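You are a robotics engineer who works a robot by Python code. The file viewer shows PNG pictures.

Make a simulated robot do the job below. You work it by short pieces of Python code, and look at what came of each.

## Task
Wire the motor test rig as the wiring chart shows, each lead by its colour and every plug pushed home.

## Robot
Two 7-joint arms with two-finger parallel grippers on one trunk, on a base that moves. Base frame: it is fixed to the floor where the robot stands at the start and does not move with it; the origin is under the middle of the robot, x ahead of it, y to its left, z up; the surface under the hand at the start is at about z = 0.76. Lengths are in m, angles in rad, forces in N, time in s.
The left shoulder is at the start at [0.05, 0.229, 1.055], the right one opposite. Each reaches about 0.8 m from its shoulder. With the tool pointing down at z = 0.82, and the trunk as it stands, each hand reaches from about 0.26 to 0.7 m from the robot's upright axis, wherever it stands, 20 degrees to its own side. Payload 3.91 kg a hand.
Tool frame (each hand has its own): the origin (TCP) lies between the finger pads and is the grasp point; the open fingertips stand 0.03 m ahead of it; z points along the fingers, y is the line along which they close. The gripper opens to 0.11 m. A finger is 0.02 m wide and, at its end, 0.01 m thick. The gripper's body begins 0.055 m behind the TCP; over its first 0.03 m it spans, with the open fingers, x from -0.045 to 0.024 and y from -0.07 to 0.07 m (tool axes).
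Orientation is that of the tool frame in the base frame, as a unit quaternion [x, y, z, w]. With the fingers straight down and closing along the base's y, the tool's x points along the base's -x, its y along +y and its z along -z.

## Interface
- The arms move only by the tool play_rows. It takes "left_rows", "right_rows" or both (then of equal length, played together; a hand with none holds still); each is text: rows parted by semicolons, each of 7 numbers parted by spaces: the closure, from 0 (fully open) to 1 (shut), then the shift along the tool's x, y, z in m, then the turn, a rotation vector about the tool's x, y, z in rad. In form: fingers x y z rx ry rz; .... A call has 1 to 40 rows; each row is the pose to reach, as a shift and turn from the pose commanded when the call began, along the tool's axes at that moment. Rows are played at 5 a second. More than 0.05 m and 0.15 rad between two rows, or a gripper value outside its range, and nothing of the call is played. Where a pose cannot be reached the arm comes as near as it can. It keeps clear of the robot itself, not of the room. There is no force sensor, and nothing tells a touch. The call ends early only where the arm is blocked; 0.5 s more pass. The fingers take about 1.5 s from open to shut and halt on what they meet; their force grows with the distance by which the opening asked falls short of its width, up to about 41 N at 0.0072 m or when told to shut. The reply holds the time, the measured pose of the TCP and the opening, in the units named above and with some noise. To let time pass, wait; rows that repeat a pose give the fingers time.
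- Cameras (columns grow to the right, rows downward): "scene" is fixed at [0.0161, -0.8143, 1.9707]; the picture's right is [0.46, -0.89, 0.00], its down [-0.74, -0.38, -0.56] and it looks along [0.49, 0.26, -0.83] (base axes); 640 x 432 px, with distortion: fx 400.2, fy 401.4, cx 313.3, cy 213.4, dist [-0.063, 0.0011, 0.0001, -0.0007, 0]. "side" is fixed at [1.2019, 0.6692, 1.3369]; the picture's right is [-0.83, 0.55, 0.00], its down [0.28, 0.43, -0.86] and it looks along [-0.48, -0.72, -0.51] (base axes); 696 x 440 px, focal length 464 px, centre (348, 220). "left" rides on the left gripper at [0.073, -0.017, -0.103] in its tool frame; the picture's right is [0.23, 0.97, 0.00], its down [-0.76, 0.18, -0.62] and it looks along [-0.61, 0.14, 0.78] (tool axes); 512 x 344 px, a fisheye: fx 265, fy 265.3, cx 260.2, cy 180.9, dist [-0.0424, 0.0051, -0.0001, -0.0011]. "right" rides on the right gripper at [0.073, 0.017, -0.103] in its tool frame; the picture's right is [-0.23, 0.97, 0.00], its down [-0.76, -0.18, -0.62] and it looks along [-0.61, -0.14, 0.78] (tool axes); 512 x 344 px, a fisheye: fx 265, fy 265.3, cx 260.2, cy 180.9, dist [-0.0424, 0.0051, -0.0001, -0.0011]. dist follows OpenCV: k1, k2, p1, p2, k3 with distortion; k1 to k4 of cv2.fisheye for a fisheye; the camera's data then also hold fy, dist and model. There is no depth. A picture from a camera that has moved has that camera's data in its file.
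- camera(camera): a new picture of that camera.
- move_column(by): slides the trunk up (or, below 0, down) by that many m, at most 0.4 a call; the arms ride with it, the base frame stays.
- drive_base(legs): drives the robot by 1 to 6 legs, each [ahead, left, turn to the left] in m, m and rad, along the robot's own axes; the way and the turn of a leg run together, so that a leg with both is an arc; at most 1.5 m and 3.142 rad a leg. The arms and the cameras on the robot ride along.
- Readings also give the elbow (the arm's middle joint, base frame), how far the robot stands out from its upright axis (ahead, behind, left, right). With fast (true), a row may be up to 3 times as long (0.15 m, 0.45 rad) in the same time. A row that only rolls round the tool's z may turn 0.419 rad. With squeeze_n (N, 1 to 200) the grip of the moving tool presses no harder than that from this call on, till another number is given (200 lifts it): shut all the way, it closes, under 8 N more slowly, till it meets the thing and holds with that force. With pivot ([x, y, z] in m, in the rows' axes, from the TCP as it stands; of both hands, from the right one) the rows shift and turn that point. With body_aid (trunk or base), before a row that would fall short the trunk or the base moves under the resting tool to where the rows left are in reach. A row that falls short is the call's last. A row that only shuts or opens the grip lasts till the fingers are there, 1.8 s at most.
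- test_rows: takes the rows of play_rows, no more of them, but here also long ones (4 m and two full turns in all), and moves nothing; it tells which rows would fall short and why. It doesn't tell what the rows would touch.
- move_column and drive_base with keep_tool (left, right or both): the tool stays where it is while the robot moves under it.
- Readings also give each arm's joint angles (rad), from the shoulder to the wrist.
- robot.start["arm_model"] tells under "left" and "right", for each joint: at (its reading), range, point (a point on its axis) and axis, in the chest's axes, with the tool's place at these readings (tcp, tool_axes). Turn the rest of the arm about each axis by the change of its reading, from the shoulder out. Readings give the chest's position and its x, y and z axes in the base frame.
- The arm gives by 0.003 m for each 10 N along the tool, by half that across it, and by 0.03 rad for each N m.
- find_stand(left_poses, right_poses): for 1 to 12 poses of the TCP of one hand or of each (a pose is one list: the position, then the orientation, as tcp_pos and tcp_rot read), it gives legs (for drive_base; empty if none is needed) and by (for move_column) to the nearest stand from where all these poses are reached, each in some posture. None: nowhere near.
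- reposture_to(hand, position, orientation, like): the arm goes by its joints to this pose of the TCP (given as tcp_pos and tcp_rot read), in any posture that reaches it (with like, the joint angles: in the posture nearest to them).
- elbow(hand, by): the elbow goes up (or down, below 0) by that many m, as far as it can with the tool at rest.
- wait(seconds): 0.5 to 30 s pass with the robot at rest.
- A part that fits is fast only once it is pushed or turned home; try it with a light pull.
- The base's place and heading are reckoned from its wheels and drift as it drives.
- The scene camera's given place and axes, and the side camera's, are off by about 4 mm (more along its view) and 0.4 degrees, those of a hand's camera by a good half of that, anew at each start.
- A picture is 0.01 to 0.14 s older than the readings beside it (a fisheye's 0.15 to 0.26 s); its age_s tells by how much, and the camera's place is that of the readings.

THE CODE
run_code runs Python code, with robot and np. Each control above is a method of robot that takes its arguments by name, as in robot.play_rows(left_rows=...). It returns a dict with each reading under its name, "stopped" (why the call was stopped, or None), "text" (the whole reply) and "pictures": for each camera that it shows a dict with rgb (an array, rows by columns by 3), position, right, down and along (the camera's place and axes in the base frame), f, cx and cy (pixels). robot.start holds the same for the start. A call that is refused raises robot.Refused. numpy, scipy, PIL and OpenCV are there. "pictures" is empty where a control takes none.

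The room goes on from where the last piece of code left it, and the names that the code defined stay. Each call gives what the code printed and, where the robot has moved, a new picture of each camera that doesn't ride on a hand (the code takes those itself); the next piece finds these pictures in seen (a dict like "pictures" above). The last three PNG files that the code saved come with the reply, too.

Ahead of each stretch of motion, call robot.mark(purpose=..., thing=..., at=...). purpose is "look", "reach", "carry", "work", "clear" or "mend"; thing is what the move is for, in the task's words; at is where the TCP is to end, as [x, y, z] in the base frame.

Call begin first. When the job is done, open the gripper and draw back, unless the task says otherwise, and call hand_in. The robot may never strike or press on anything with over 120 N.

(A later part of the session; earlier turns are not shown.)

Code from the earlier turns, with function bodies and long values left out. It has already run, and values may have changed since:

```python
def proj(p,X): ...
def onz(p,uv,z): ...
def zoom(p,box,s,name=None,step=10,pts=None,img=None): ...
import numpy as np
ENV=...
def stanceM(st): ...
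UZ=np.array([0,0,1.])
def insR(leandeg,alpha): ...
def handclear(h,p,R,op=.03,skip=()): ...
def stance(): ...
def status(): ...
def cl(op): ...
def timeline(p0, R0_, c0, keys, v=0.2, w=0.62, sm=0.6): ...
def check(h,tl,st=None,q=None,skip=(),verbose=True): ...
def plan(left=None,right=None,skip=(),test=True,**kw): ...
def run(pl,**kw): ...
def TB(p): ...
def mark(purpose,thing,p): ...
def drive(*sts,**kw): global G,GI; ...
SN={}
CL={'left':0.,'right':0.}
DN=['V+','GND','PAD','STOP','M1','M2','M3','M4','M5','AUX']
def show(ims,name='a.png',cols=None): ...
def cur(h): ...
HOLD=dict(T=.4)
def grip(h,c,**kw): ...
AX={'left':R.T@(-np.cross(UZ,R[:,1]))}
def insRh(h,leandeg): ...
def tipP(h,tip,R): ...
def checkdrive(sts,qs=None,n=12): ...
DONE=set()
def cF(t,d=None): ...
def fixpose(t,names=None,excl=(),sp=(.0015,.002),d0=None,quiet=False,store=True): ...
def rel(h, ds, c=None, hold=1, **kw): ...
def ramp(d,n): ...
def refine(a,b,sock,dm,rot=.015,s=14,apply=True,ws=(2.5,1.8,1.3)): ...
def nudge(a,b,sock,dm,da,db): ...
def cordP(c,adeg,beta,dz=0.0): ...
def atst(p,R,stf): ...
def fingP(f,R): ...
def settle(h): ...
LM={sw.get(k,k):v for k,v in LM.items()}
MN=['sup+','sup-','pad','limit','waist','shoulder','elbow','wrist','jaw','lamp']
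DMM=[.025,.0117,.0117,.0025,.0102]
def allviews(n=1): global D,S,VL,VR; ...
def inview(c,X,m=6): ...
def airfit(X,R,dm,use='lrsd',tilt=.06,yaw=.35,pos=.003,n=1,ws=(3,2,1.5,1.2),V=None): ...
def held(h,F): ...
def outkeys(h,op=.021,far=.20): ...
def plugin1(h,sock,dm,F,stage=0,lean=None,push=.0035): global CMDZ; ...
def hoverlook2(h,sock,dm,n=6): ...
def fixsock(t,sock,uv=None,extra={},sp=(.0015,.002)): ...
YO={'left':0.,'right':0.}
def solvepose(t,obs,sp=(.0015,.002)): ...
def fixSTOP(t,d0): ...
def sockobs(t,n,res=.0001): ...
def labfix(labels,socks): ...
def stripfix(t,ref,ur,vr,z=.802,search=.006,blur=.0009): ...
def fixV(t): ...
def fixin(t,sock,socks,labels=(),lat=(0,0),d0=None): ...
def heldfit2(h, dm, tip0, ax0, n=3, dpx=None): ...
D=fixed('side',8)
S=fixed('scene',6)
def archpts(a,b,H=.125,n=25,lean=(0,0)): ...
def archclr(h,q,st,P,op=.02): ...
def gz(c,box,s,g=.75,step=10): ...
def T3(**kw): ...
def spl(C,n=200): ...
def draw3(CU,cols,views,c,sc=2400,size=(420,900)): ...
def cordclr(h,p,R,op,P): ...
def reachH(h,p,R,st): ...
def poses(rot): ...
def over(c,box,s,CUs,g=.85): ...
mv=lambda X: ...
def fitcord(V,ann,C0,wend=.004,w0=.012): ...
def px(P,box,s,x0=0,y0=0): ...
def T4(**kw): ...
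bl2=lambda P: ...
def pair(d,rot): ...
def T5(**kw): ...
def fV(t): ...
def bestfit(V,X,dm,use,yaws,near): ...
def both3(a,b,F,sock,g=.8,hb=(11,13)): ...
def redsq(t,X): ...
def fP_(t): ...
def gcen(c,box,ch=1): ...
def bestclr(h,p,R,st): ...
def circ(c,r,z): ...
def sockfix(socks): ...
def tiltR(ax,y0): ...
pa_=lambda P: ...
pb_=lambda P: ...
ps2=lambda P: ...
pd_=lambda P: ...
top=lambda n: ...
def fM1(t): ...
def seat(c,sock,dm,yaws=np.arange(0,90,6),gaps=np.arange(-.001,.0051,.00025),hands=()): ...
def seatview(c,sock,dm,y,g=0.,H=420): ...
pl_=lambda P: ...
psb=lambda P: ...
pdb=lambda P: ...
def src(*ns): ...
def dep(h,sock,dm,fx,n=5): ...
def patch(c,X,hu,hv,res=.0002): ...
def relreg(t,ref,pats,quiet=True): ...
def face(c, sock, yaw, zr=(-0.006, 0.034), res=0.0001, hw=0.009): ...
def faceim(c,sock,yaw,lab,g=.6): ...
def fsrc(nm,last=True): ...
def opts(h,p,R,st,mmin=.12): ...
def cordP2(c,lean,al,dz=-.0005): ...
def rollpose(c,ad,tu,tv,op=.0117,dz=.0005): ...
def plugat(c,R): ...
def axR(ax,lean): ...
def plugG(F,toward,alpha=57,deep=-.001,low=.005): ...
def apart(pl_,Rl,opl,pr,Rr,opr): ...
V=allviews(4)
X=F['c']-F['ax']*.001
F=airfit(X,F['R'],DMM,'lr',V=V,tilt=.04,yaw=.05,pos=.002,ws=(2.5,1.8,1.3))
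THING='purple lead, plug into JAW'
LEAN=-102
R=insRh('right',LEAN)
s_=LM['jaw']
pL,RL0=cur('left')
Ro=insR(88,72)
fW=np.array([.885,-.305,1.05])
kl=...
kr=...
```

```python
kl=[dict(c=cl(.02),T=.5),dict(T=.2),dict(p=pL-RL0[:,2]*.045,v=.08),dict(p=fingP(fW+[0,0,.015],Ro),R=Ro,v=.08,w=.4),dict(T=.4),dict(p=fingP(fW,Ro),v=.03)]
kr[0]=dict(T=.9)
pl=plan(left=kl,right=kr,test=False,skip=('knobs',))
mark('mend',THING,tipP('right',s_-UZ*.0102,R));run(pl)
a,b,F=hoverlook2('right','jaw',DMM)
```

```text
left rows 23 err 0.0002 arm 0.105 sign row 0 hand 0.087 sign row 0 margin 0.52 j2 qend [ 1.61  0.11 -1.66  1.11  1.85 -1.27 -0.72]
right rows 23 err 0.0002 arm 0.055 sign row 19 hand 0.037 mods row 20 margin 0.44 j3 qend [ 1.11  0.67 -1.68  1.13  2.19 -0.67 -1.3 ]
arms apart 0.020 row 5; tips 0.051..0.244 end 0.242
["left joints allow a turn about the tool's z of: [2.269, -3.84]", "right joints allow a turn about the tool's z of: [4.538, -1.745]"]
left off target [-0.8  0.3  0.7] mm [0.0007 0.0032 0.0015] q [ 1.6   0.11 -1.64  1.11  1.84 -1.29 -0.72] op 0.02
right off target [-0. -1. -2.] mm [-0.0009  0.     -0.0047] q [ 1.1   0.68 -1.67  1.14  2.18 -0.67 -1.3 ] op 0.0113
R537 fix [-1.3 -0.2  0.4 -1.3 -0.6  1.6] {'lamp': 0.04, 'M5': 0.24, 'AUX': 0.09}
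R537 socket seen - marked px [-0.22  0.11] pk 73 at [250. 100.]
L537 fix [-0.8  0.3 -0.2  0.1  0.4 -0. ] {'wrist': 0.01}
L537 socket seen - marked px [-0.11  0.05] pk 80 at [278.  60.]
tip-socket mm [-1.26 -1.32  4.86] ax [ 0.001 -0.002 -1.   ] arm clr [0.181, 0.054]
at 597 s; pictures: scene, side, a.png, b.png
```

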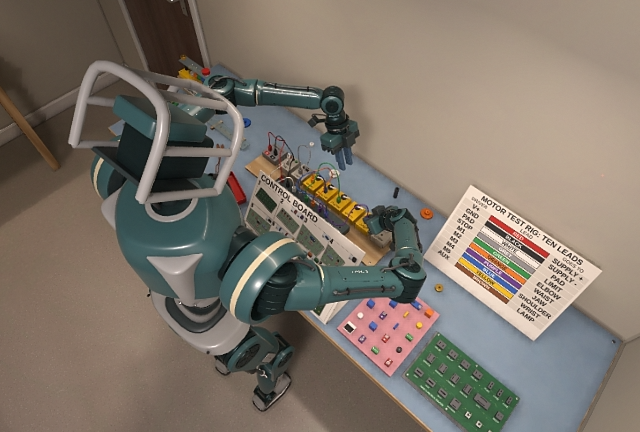

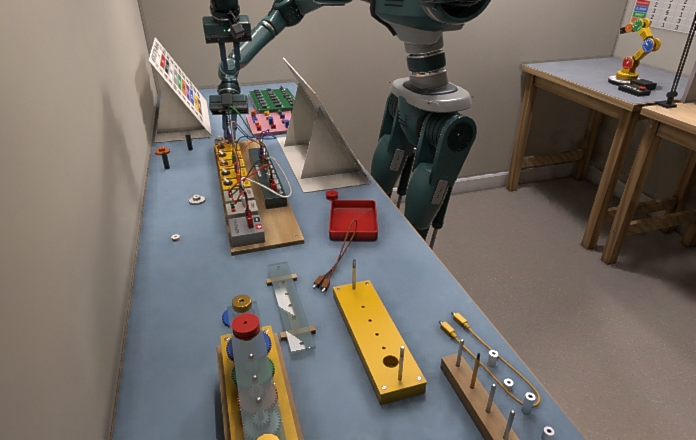

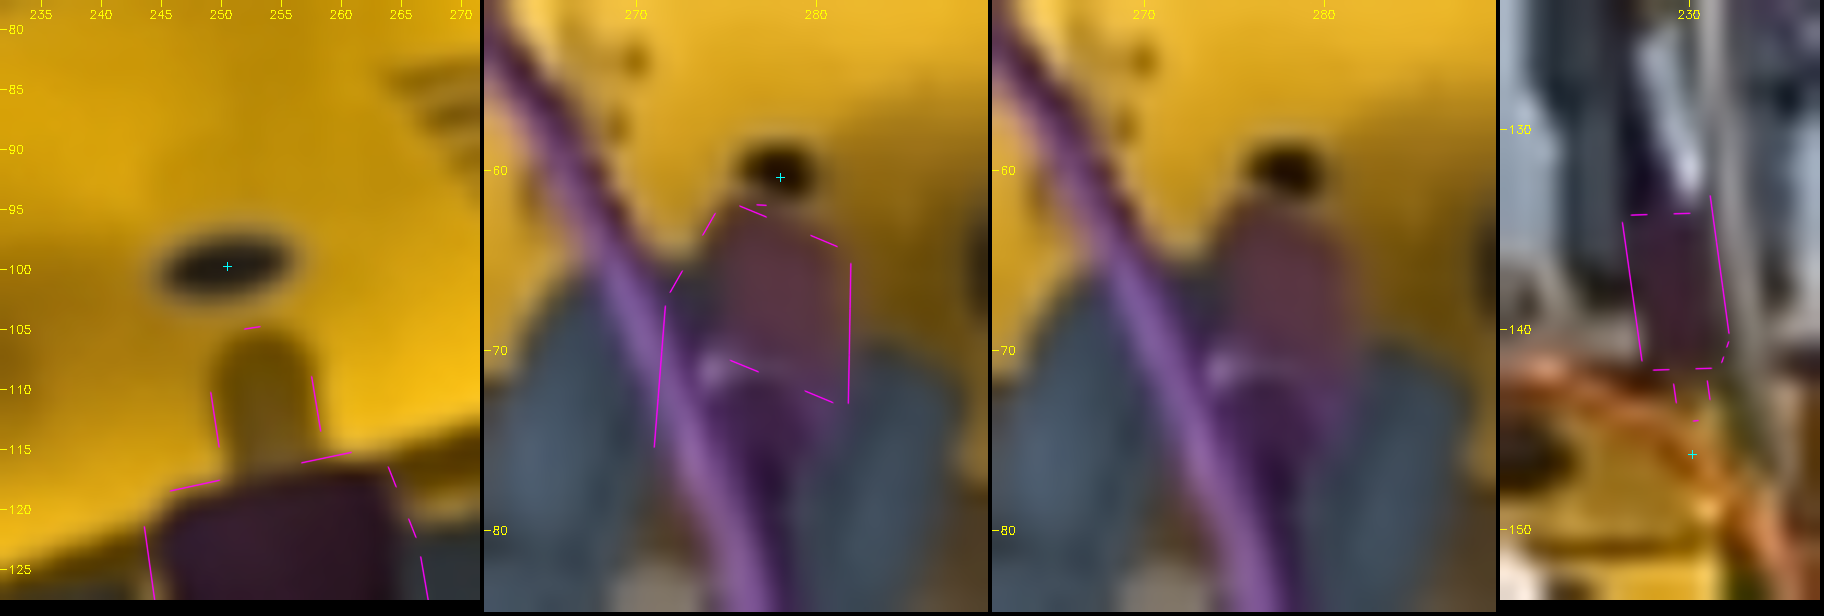

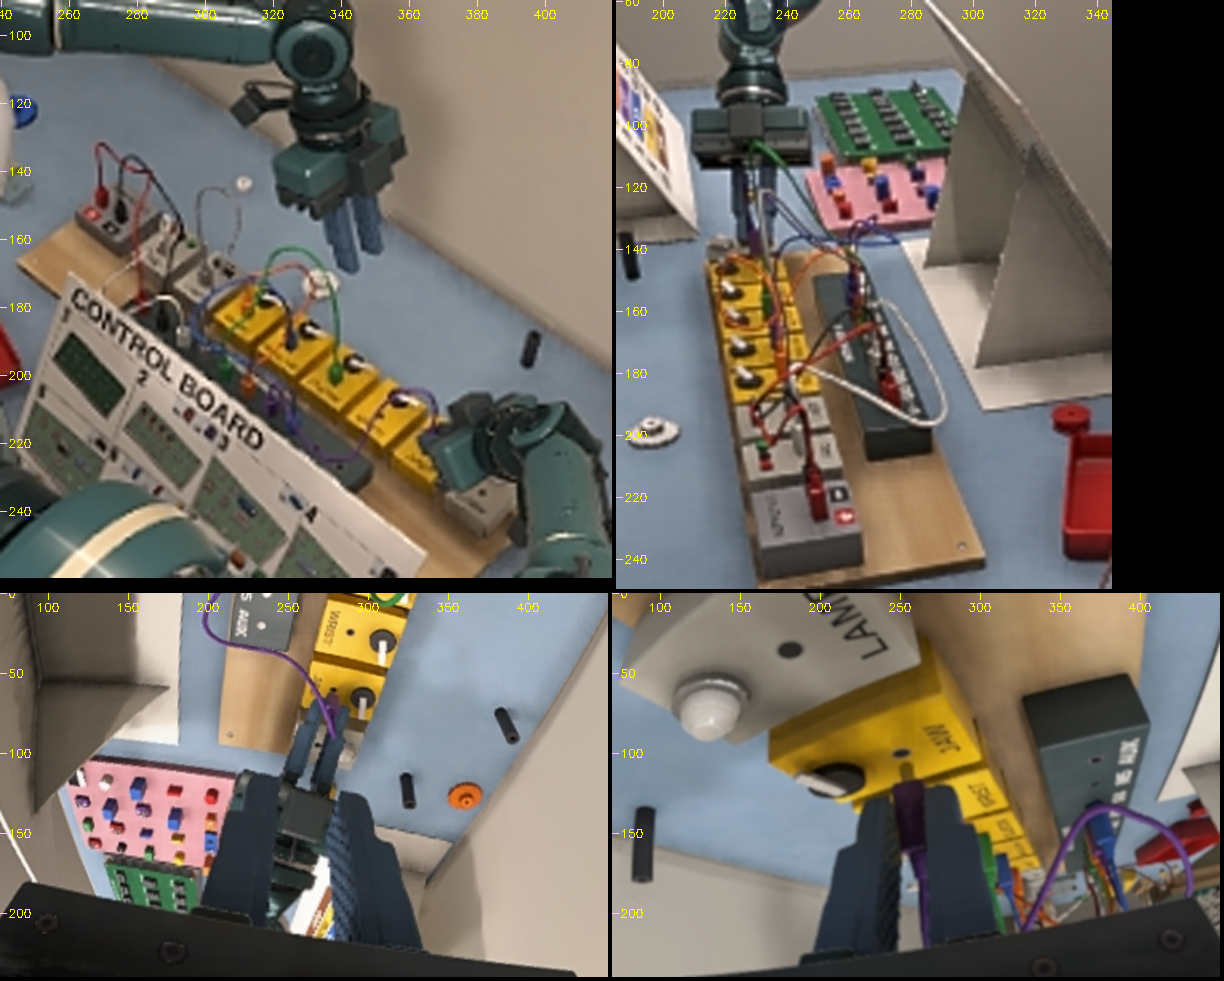

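```python
fixsock(a,'jaw');fixsock(b,'jaw',extra={})
F=refine(a,b,'jaw',DMM,rot=.02)
both3(a,b,F,'jaw')
```

```text
R537 [-1.3 -0.2  0.3 -1.4 -0.1  2.4] {'lamp': [-0.12, 0.05], 'M5': [-0.35, -0.01], 'AUX': [-0.03, 0.01], 'jaw': [0.1, -0.04]}
L537 [-0.8  0.4  0.2 -0.   0.4  0.4] {'wrist': [-0.05, -0.06], 'jaw': [0.02, 0.02]}
shift [ 0.17  1.29 -0.29] sd [0.13 0.28 0.16] rms 0.25 n [8, 8] tip-socket [-1.13  0.04  4.49] ax [ 0.001  0.    -1.   ]
TIP [0.0136 0.0001 0.0461] [ 0.6475 -0.0007  0.7621]
tip-socket [-1.13  0.04  4.49]
at 597 s; pictures: a.png
```

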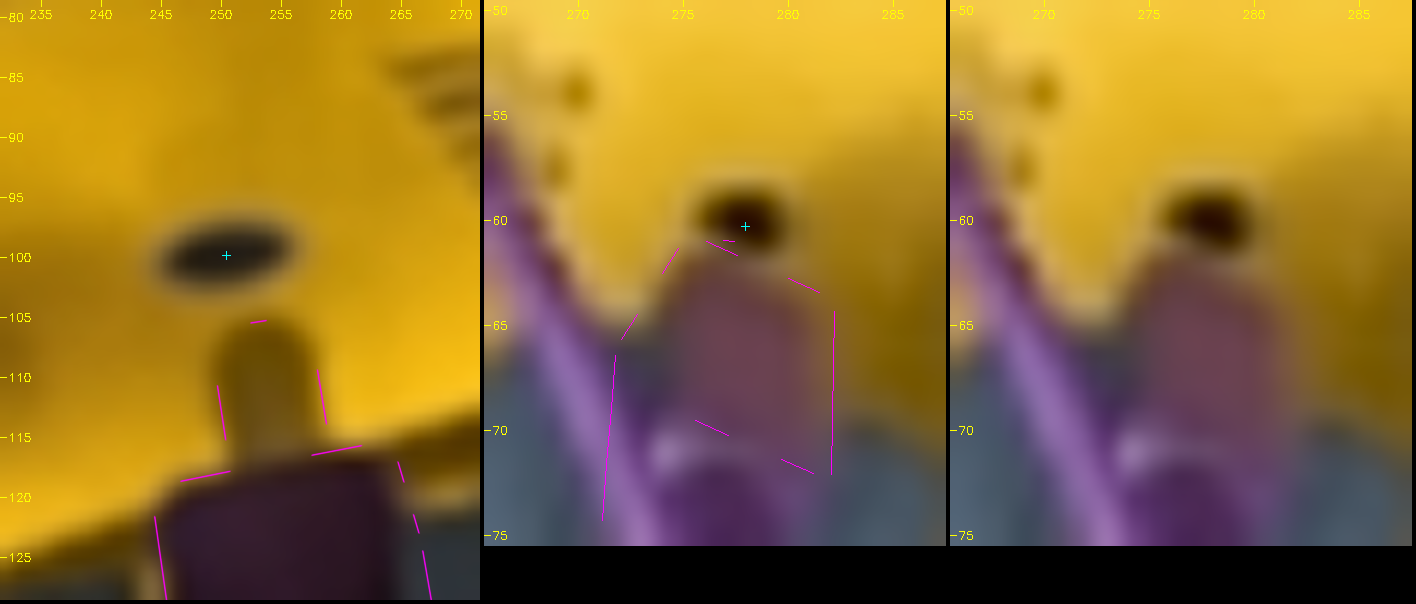

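```python
F=nudge(a,b,'jaw',DMM,np.array([-.25,0]),np.array([0,.5]))
DONE.discard('jaw')
_mark=mark
def mark(purpose,thing,p): robot.mark(purpose=PURP or purpose,thing=thing,at=TB(p))
PURP='mend'
a,F,ok=plugin1('right','jaw',DMM,F,stage=0,fix=sockfix(['lamp','AUX','M5']),push=.005)
```

```text
shift [ 0.05 -0.65  0.29] [array([-0.19,  0.09]), array([-0.07, -0.04])] tip-socket [-1.08 -0.62  4.78]
right moved [ 1.1  0.3 -6.8] asked [  1.1   0.6 -10.3] op 0.0113 t 598.2
R538 lamp socket off mm [-0.01 -0.02] | R538 AUX socket off mm [0.25 0.17] | R538 M5 socket off mm [-0.32 -0.06] | R538 [-1.  -0.1 -0.6 -1.4 -0.8 -0.7] [[-0.0, 0.03], [0.32, -0.16], [-0.34, 0.1]]
entered tip-socket mm [ 0.36 -0.16 -2.91] ax [ 0.002  0.002 -1.   ]
right moved [ 1.2 -0.5 -7.3] asked [ -0.2   0.1 -12.3] op 0.0113 t 599.5
R539 lamp socket off mm [-0.01 -0.01] | R539 AUX socket off mm [0.17 0.06] | R539 M5 socket off mm [-0.2   0.08] | R539 [-2.2  0.3 -0.3 -1.5 -0.7  0. ] [[0.0, 0.03], [0.22, -0.08], [-0.22, 0.02]]
home tip-socket mm [ 0.42  0.03 -9.72] ax [ 0.003  0.01  -1.   ]
right moved [-1.   0.1  2.3] asked [0.  0.  9.8] op 0.0113 t 601.2
R540 lamp socket off mm [ 0.   -0.01] | R540 AUX socket off mm [-0.08  0.15] | R540 M5 socket off mm [0.07 0.1 ] | R540 [-1.4  0.3 -1.9 -0.6 -0.4  1.1] [[0.0, 0.01], [-0.07, -0.02], [0.09, -0.02]]
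pulled tip-socket mm [ 0.02 -0.54 -9.36] ax [-0.001 -0.006 -1.   ]
HOLDS
at 601 s; pictures: scene, side, a.png
```

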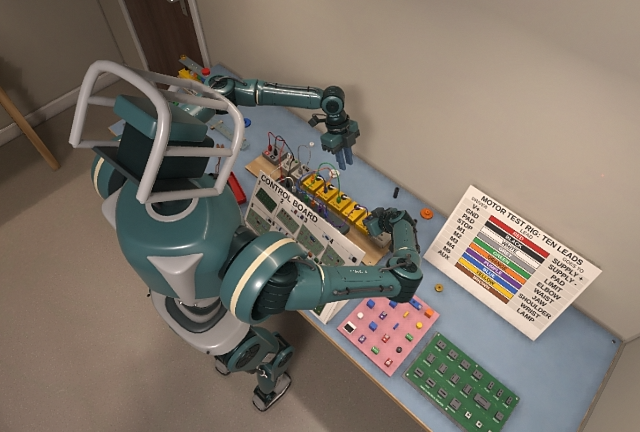

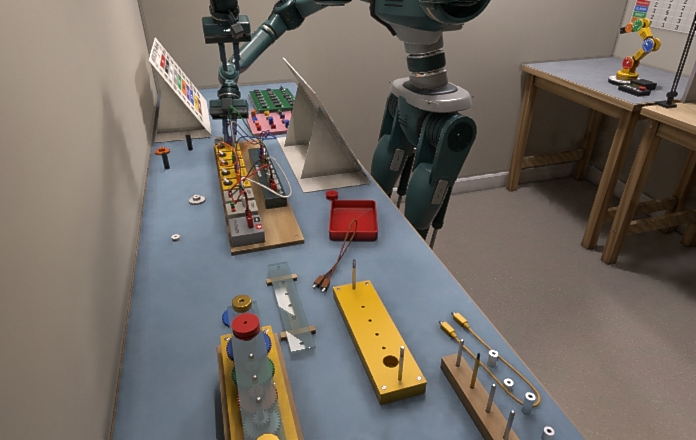

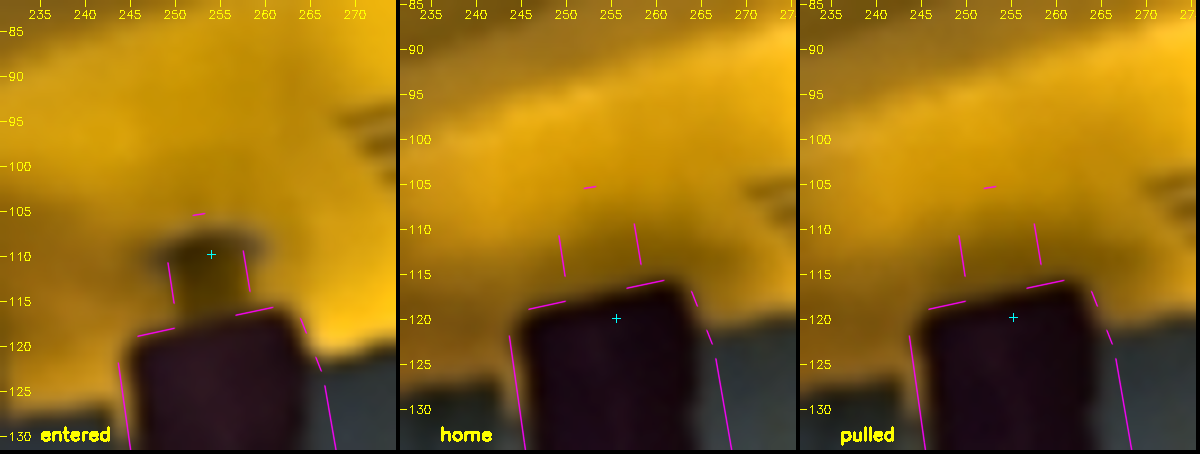

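```python
k=outkeys('right',op=.022,far=.13)+[HOLD]
pl=plan(right=k,test=False,skip=('knobs','mods'));assert pl['right']['ck']['err']<.002
PURP=None
mark('clear',THING,k[-2]['p']);run(pl)
V=allviews(4);fixpose(VR);fixpose(VL);V['l']=cF(VL);V['r']=cF(VR)
show([zoom(S,(280,150,420,260),6,None,20),zoom(D,(200,85,320,200),5.7,None,20)],'a.png')
show([zoom(SN[VL],(130,0,400,170),3.4,None,20),zoom(SN[VR],(130,0,450,200),2.9,None,20)],'b.png')
show([zoom(D,(400,280,600,440),5,None,20),zoom(D,(290,190,400,310),6.6,None,20)],'c.png')
```

```text
right rows 16 err 0.0002 arm 0.049 sign row 2 hand 0.044 pink row 3 margin 0.69 j5 qend [ 1.27  0.99 -1.66  1.42  2.15 -0.83 -1.2 ]
arms apart 0.183 row 8; tips 0.215..0.256 end 0.215
["right joints allow a turn about the tool's z of: [4.538, -1.745]"]
right off target [-2.6  1.1  0. ] mm [ 0.0111 -0.0015  0.0055] q [ 1.27  1.   -1.67  1.42  2.18 -0.82 -1.23] op 0.0222
R541 fix [-0.1 -0.3  0.8 -0.3 -0.3  1.2] {'wrist': 0.13, 'lamp': 0.05, 'M5': 0.19, 'AUX': 0.2}
L541 fix [-0.3 -0.2 -0.3 -0.1  0.2  1.7] {'wrist': 0.13, 'lamp': 0.17}
at 605 s; pictures: scene, side, a.png, b.png, c.png
```

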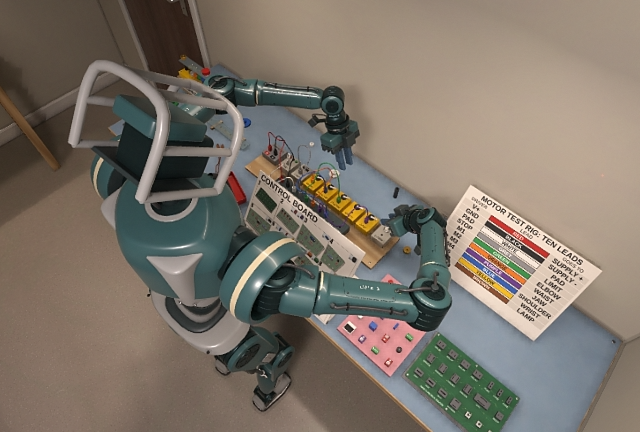

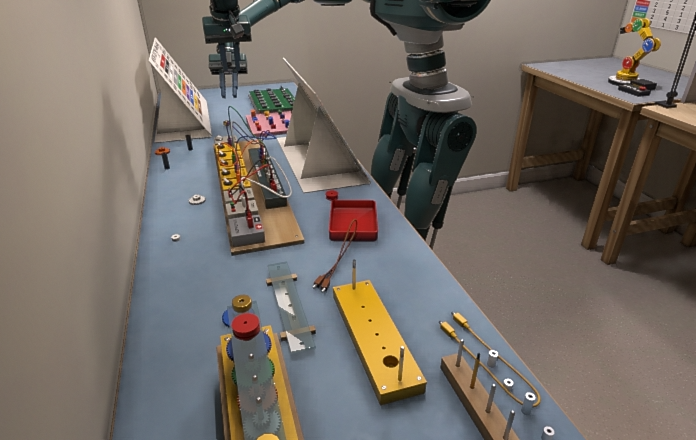

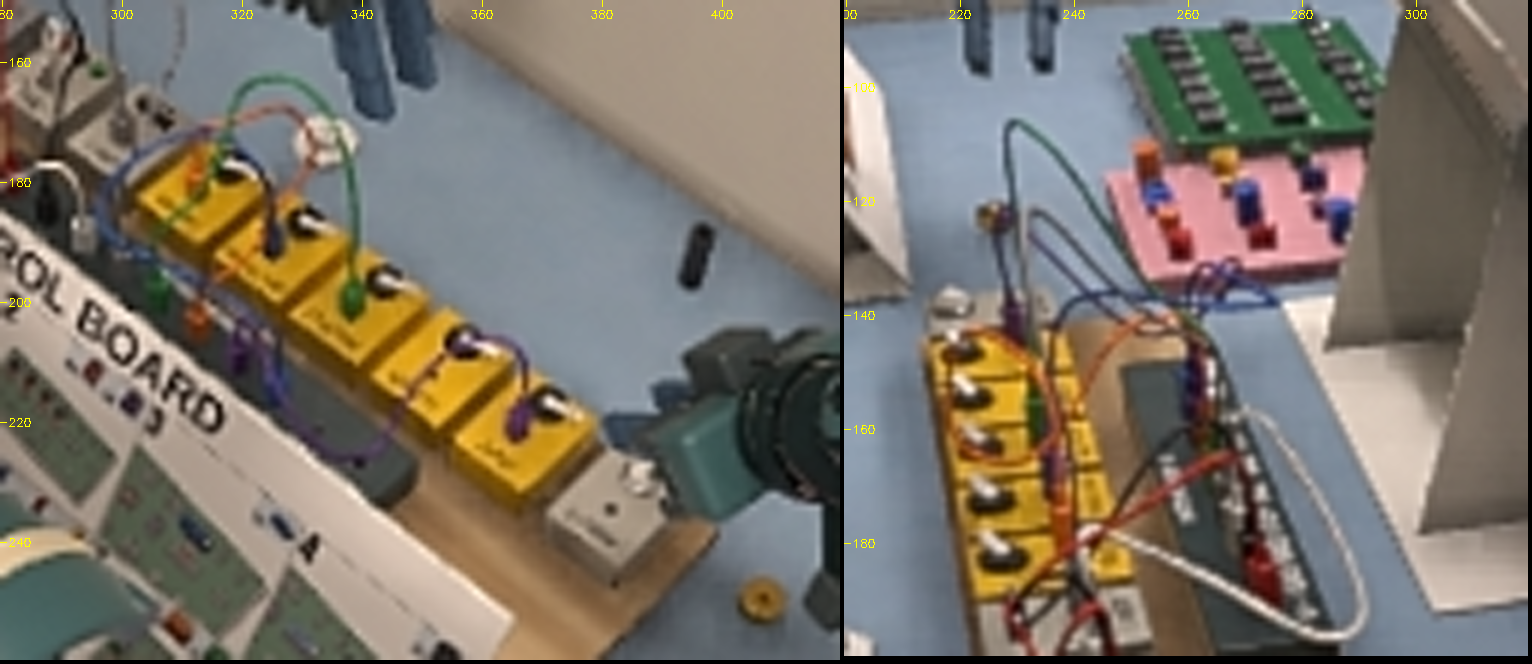

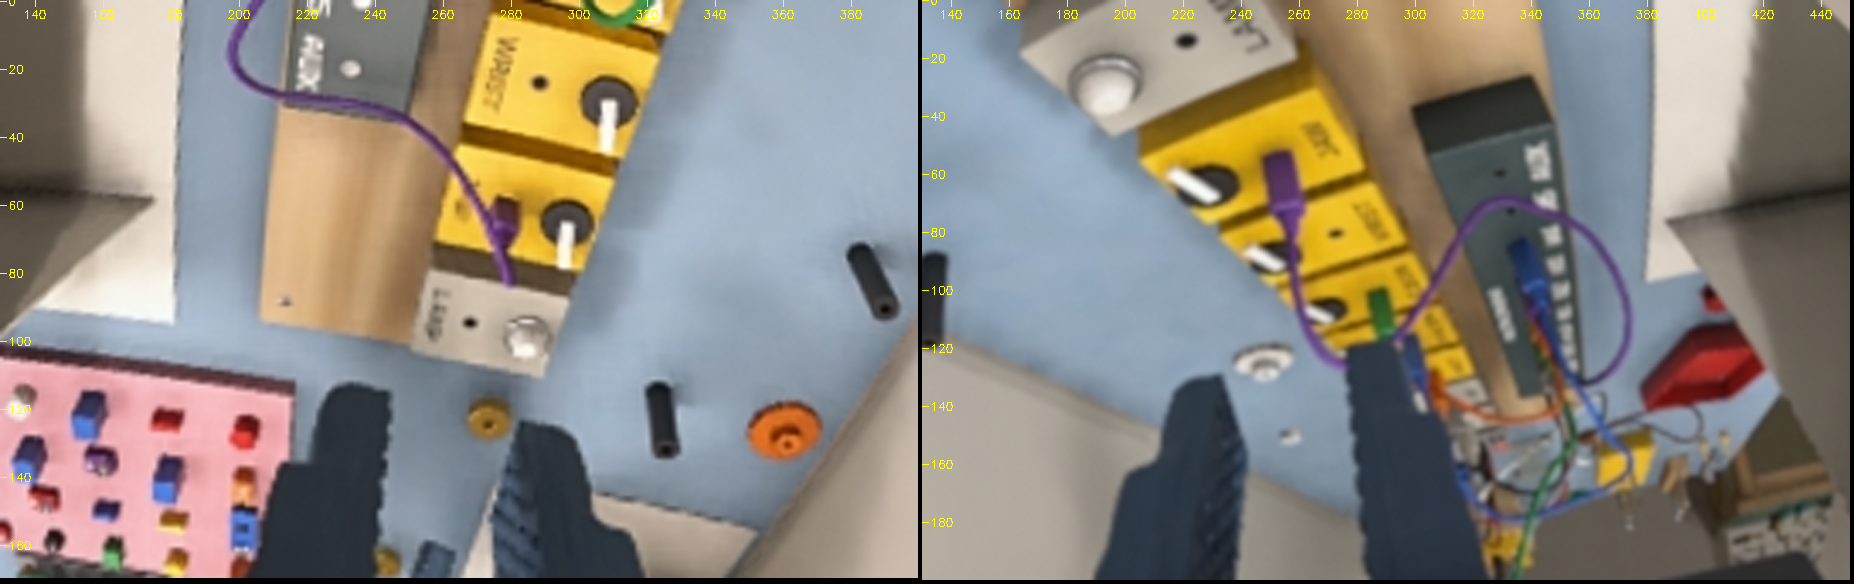

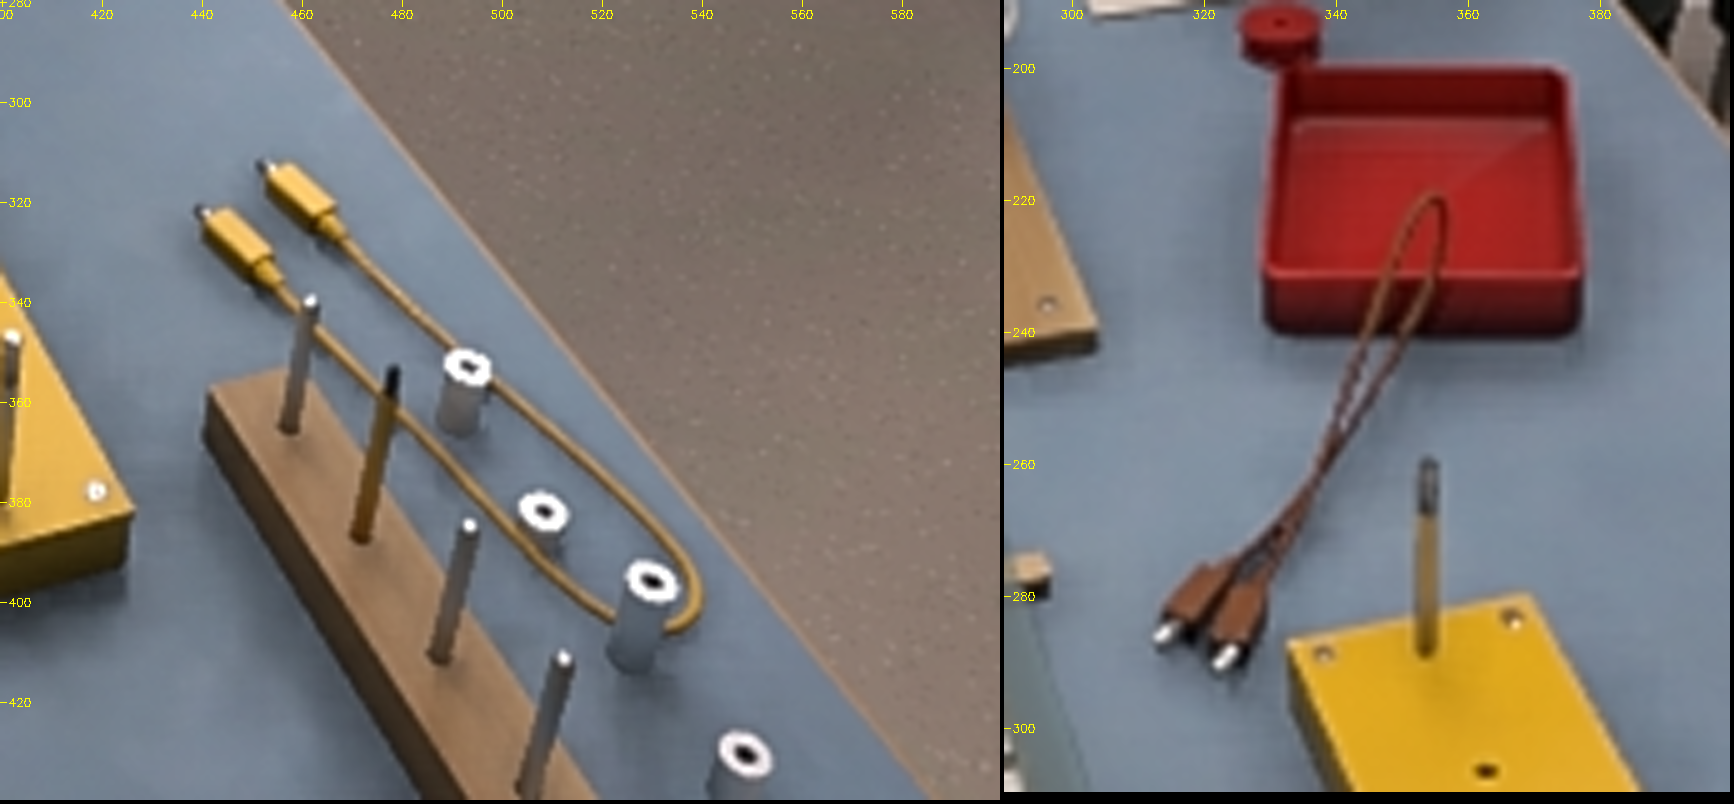

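```python
ann=dict(s=[(367.8,210.8),(364.2,207),(359.2,206.3),(353.3,210),(348.3,217.5),(343.3,224.2),(337.5,226.3),(330.8,223.3),(326.2,217.5),(323.7,209.2),(321.7,204.7)],
 r=[(258,84),(261,110),(269,123),(295,115.5),(308.6,96.5),(319,76),(331,69.6),(350,74),(367,90),(373.4,110),(367,127.6),(358.6,131.7)],
 l=[(207,1),(198.2,16),(206.5,26.5),(227,29.7),(247.6,34.4),(263.8,48.5),(274,67),(280.3,84)],d=[(227.5,127),(228,121),(236.3,128),(245,136.8),(257.4,140.3),(266,136),(268.8,131)])
C0=[[.91,-.395,.835],[.91,-.39,.87],[.90,-.37,.885],[.885,-.35,.865],[.86,-.34,.835],[.825,-.34,.83],[.80,-.315,.85],[.805,-.28,.872],[.826,-.255,.868],[.834,-.245,.835]]
CP=fitcord(V,ann,C0,wend=.002,w0=.02);s=np.r_[0,np.cumsum(np.linalg.norm(np.diff(CP,axis=0),axis=1))];print(s[-1])
for a_ in np.arange(0,s[-1],.02): print(round(a_,2),CP[np.searchsorted(s,a_)].round(3),end=' ')
show([over(V['l'],(180,0,310,100),4,{'p':CP}),over(V['s'],(310,190,380,240),8,{'p':CP}),over(V['d'],(220,110,290,160),7,{'p':CP}),over(V['r'],(230,30,390,150),3.3,{'p':CP})],cols=2)
print()
for nm,uv,z in(('plugA',(459.5,318),.766),('plugB',(447,327),.766),('A1',(470,329),.763),('A2',(480,340),.7615),('A3',(488,347.5),.7615),('B1',(457,339),.763),('B2',(467,349),.7615),('U',(539,397),.7615),('sp1',(491.3,364.5),.76),('sp2',(507.5,389),.76),('sp3',(525.7,410.5),.76),('peg1',(457.6,365.5),.778),('peg2',(472,387.5),.778)): print(nm,onz(V['d'],uv,z).round(4))
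def topz(base,uv,c):
    zs_=np.arange(.76,.9,.0005);P=np.c_[np.tile(base[:2],(len(zs_),1)),zs_];return zs_[np.linalg.norm(proj(c,P)-uv,axis=1).argmin()]
for b_,z,t_ in(((491.3,364.5),.76,(493,353)),((507.5,389),.76,(508.3,382)),((525.7,410.5),.76,(530,396)),((457.6,365.5),.778,(461.7,339.5))): print(topz(onz(V['d'],b_,z),np.array(t_),V['d']))
```

```text
cost 16.5
0.3437747965137591
0.0 [ 0.909 -0.395  0.835] 0.02 [ 0.912 -0.394  0.855] 0.04 [ 0.913 -0.389  0.875] 0.06 [ 0.906 -0.373  0.882] 0.08 [ 0.895 -0.359  0.875] 0.1 [ 0.882 -0.349  0.862] 0.12 [ 0.869 -0.346  0.846] 0.14 [ 0.857 -0.347  0.831] 0.16 [ 0.84  -0.35   0.823] 0.18 [ 0.822 -0.348  0.829] 0.2 [ 0.808 -0.34   0.841] 0.22 [ 0.8   -0.328  0.855] 0.24 [ 0.8   -0.314  0.868] 0.26 [ 0.807 -0.298  0.877] 0.28 [ 0.816 -0.279  0.88 ] 0.3 [ 0.824 -0.263  0.872] 0.32 [ 0.829 -0.253  0.856] 0.34 [ 0.834 -0.246  0.837] 
plugA [0.5922 0.4494 0.766 ]
plugB [0.6238 0.4629 0.766 ]
A1 [0.5864 0.4764 0.763 ]
A2 [0.5827 0.503  0.7615]
A3 [0.579  0.5217 0.7615]
B1 [0.6193 0.4907 0.763 ]
B2 [0.6137 0.5143 0.7615]
U [0.5603 0.6292 0.7615]
sp1 [0.5926 0.5536 0.76  ]
sp2 [0.5953 0.6021 0.76  ]
sp3 [0.592  0.6421 0.76  ]
peg1 [0.6546 0.5531 0.778 ]
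peg2 [0.6546 0.596  0.778 ]
0.7854999999999972
0.7749999999999984
0.7914999999999965
0.832999999999992
at 605 s; pictures: a.png
```

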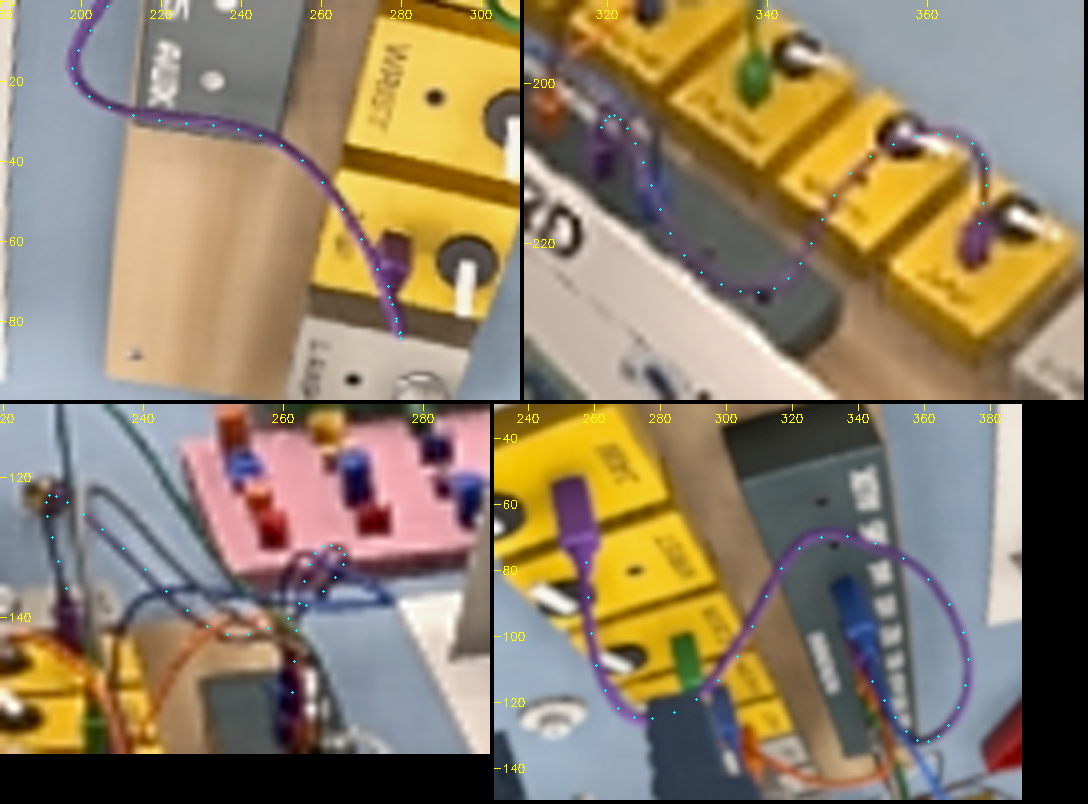

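```python
fsrc('atst');fsrc('simarm')
ENV['rack']=([.634,.53,.7],[.676,.72,.78]);ENV['pegs']=([.650,.548,.7],[.660,.72,.836]);ENV['spacers']=([.582,.543,.7],[.606,.70,.794])
cY=np.array([.5835,.498,.7615])
for ad,be in((-80,32),(-72,32),(-72,38),(-80,25)):
    pc,Rc=cordP(cY,ad,be,dz=-.0005);print(ad,be,handclear('left',pc,Rc,.02,skip=('table',)))
ad,be=-74,32;pc,Rc=cordP(cY,ad,be,dz=-.0005)
def sim(h,st,p0,R0_,c0,keys,q=None):
    tl=timeline(p0,R0_,c0,keys);return check(h,tl,st=st,q=q,skip=('table',))
for st in((.345,.09,0.,1.268),(.345,.16,0.,1.268),(.33,.22,0.,1.268)):
    print(st);Rs0,ts0=stanceM(stance());Rs,ts=stanceM(st);p,R=cur('left');p1=Rs@(Rs0.T@(p-ts0))+ts;R1=Rs@Rs0.T@R
    for mid in(180,0):
        ck=sim('left',st,p1,R1,CL['left'],[dict(p=[.72,.36,1.02],R=insR(mid,88)),dict(p=pc+UZ*.12,R=Rc),dict(p=pc)])
```

```text
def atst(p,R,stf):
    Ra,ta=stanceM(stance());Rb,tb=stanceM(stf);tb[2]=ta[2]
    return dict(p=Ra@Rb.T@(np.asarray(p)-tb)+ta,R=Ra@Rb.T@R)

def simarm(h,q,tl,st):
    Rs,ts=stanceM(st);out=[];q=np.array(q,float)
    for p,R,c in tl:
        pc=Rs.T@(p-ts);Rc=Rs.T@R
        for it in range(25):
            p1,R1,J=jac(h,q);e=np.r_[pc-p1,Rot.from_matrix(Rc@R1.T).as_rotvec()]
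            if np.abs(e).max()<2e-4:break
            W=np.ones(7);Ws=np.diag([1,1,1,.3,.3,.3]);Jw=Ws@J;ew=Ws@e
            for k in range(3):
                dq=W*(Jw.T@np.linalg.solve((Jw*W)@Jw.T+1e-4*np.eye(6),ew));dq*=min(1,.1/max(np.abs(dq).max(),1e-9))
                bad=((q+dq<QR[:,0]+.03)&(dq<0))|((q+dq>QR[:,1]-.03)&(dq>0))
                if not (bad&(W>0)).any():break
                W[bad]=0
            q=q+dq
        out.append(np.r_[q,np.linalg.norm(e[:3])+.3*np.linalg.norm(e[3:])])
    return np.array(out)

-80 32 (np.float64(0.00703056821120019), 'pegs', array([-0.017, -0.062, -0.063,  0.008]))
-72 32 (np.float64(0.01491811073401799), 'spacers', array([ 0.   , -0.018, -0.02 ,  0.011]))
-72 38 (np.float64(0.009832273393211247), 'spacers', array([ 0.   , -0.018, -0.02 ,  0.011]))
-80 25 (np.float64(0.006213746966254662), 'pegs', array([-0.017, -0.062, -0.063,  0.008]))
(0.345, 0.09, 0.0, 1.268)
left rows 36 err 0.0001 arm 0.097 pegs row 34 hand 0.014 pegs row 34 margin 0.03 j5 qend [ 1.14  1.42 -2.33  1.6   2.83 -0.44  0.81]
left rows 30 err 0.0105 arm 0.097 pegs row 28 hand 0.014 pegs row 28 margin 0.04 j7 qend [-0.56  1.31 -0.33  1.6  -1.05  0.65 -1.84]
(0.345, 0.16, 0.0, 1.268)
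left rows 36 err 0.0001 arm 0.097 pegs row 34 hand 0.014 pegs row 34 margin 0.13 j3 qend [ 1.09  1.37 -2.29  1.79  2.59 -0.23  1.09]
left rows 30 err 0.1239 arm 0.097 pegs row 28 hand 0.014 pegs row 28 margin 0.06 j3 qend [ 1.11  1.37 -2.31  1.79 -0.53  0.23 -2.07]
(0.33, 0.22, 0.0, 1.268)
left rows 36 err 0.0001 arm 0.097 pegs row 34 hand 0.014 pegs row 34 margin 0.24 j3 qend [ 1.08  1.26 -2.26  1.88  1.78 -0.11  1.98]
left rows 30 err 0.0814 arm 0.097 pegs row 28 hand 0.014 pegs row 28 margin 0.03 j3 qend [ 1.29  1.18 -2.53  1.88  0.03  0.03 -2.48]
at 605 s; pictures: none, as the robot has not moved
```

```python
ad,be=-74,32;pc,Rc=cordP(cY,ad,be,dz=-.0005)
for st in((.345,.22,0.,1.268),(.345,.30,0.,1.268),(.345,.37,0.,1.268),(.30,.30,0.,1.268),(.34,.30,.073,1.268)):
    print(st);Rs0,ts0=stanceM(stance());Rs,ts=stanceM(st);p,R=cur('left');p1=Rs@(Rs0.T@(p-ts0))+ts;R1=Rs@Rs0.T@R
    ck=sim('left',st,p1,R1,CL['left'],[dict(p=[.70,.45,1.04],R=insR(185,85)),dict(p=pc+UZ*.12,R=Rc),dict(p=pc)]);Q=ck['Q'];print('   min|q6| %.2f max step %.2f'%(np.abs(Q[:,5]).min(),np.abs(np.diff(Q,axis=0)).max()))
    fP=np.array([.78,st[1]+.12,1.34]);Rp=insR(90,60)
    ck=sim('left',st,pc,Rc,1,[dict(p=pc+[0,.01,.07]),dict(p=pc+[.03,.05,.17]),dict(p=pc+[.035,0,.33]),dict(p=(pc+[.035,0,.33]+fingP(fP,Rp))/2+UZ*.02,R=insR(188,80)),dict(p=fingP(fP,Rp),R=Rp)],q=Q[-1]);Q=ck['Q'];print('   min|q6| %.2f max step %.2f'%(np.abs(Q[:,5]).min(),np.abs(np.diff(Q,axis=0)).max()))
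```

```text
(0.345, 0.22, 0.0, 1.268)
left rows 36 err 0.0001 arm 0.097 pegs row 34 hand 0.014 pegs row 34 margin 0.17 j3 qend [ 1.13  1.26 -2.35  1.91  1.69 -0.06  2.06]
   min|q6| 0.06 max step 0.17
left rows 41 err 0.0001 arm 0.099 pegs row 0 hand 0.014 pegs row 0 margin 0.08 j4 qend [ 1.85  0.7  -1.1   1.54  2.1  -1.76 -0.47]
   min|q6| 0.06 max step 0.18
(0.345, 0.3, 0.0, 1.268)
left rows 36 err 0.0002 arm 0.097 pegs row 34 hand 0.014 pegs row 34 margin 0.03 j7 qend [ 0.56  1.18 -1.69  2.01  0.71 -0.34  2.97]
   min|q6| 0.34 max step 0.28
left rows 41 err 0.0433 arm 0.099 pegs row 0 hand 0.014 pegs row 0 margin 0.03 j6 qend [ 1.67  0.59 -0.79  1.54  1.94 -1.93 -0.39]
   min|q6| 0.34 max step 0.23
(0.345, 0.37, 0.0, 1.268)
left rows 36 err 0.0001 arm 0.097 pegs row 34 hand 0.014 pegs row 34 margin 0.03 j7 qend [ 0.09  0.95 -1.12  2.04  0.65 -0.66  2.85]
   min|q6| 0.66 max step 0.38
left rows 41 err 0.0580 arm 0.099 pegs row 0 hand 0.014 pegs row 0 margin 0.03 j6 qend [ 1.65  0.58 -0.76  1.54  1.92 -1.95 -0.38]
   min|q6| 0.66 max step 0.40
(0.3, 0.3, 0.0, 1.268)
left rows 36 err 0.0001 arm 0.097 pegs row 34 hand 0.014 pegs row 34 margin 0.05 j7 qend [ 0.9   1.1  -1.97  1.92  0.88 -0.28  2.95]
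   min|q6| 0.28 max step 0.17
left rows 41 err 0.0002 arm 0.099 pegs row 0 hand 0.014 pegs row 0 margin 0.05 j7 qend [ 1.86  0.61 -1.14  1.34  2.05 -1.79 -0.6 ]
   min|q6| 0.28 max step 0.19
(0.34, 0.3, 0.073, 1.268)
left rows 35 err 0.0001 arm 0.097 pegs row 34 hand 0.014 pegs row 33 margin 0.04 j7 qend [ 0.82  1.09 -1.92  1.97  0.79 -0.33  2.96]
   min|q6| 0.33 max step 0.18
left rows 41 err 0.0188 arm 0.099 pegs row 0 hand 0.014 pegs row 0 margin 0.04 j7 qend [ 1.76  0.54 -0.95  1.44  1.99 -1.85 -0.49]
   min|q6| 0.33 max step 0.21
at 605 s; pictures: none, as the robot has not moved
```

```python
THING='yellow lead'
SY=(.345,.19,0.);SYf=SY+(stance()[3],)
Rr=insR(-90,57)
kr=[dict(p=cur('right')[0]+[-.01,.02,.09],v=.15),dict(**atst(fingP((.78,.13,1.10),Rr),Rr,SYf),c=cl(.034),v=.15),HOLD]
kl=[dict(**atst([.74,.40,1.11],insR(175,84),SYf),c=cl(.02),v=.16,w=.66),HOLD]
pl=plan(left=kl,right=kr,test=True)
qs={h:pl[h]['ck']['Q'][-1] for h in pl};checkdrive([SY],qs)
Rs0,ts0=stanceM(stance());Rs,ts=stanceM(SYf);p,R=pl['left']['tl'][-1][:2];p1=Rs@(Rs0.T@(p-ts0))+ts;R1=Rs@Rs0.T@R
ck=sim('left',SYf,p1,R1,CL['left'],[dict(p=pc+UZ*.075,R=Rc),dict(p=pc)],q=qs['left']);Q=ck['Q'];print('   min|q6| %.2f max step %.2f'%(np.abs(Q[:,5]).min(),np.abs(np.diff(Q,axis=0)).max()))
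```

```text
left rows 18 err 0.0001 arm 0.183 sign row 0 hand 0.072 sign row 11 margin 0.37 j4 qend [ 1.94  0.97 -1.88  2.14  1.66 -1.41  1.06]
right rows 18 err 0.0001 arm 0.129 sign row 0 hand 0.089 sign row 2 margin 0.62 j4 qend [ 1.72  0.8  -1.68  1.89  1.96 -1.03 -0.57]
arms apart 0.164 row 10; tips 0.213..0.276 end 0.276
test: every row is in reach
drive worst (0.082, 'left hand', 'sign', np.float64(0.0))
left rows 22 err 0.0001 arm 0.097 pegs row 20 hand 0.014 pegs row 20 margin 0.20 j3 qend [ 1.05  1.35 -2.23  1.87  2.22 -0.16  1.48]
   min|q6| 0.16 max step 0.24
at 605 s; pictures: scene, side
```

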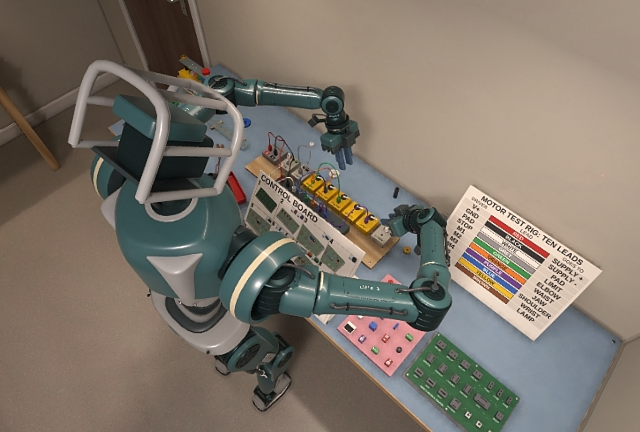

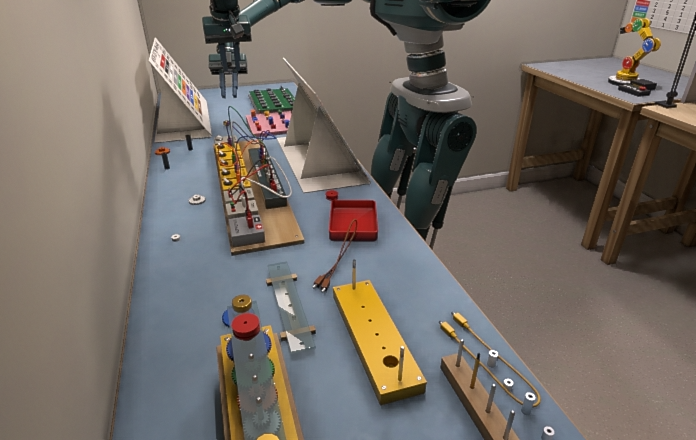

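```python
mark('reach',THING+', cord behind a plug',pc);run(pl)
checkdrive([SY]);r=drive(SY);print(r['stopped']);status()
V=allviews(4)
yh=[n for n in LM if n.startswith('yh')];print(yh,[n for n in LM if n not in MN+DN])
show([zoom(SN[VL],(60,0,460,260),2.2,None,50,[proj(V['l'],LM[n]) for n in LM if inview(V['l'],LM[n])]),zoom(SN[VR],(60,0,460,260),2.2,None,50,[proj(V['r'],LM[n]) for n in LM if inview(V['r'],LM[n])])],'a.png')
```

```text
["left joints allow a turn about the tool's z of: [4.014, -1.92]", "right joints allow a turn about the tool's z of: [4.189, -2.443]"]
left off target [3.1 1.1 0. ] mm [-0.0003  0.0033 -0.003 ] q [ 1.96  0.96 -1.9   2.12  1.67 -1.4   1.03] op 0.02
right off target [ 2.9 -0.4 -1.5] mm [-0.0052 -0.004   0.0007] q [ 1.72  0.79 -1.69  1.88  1.96 -1.03 -0.57] op 0.0336
drive worst (0.083, 'left hand', 'sign', np.float64(0.0))
legs [[0.012, 0.47, -0.073]] now [0.3414 0.1962 0.0173 1.2636]
None
t 613.8 stance [0.3414 0.1962 0.0173 1.2636]
left p [0.7385 0.413  1.1094] z [ 0.103 -0.01  -0.995] x [-0.992  0.077 -0.103] op 0.02 q [ 1.96  0.96 -1.9   2.12  1.67 -1.4   1.03] armclr 0.390 example
right p [0.781  0.1259 1.1228] z [-0.005  0.54  -0.841] x [ 0.014 -0.841 -0.54 ] op 0.0336 q [ 1.72  0.79 -1.69  1.88  1.96 -1.03 -0.57] armclr 0.194 sign
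['yh0', 'yh1', 'yh2', 'yh3', 'yh4'] ['scL', 'scR', 'yh0', 'yh1', 'yh2', 'yh3', 'yh4', 'ys0', 'ys1', 'ys2', 'ys3']
at 614 s; pictures: scene, side, a.png
```

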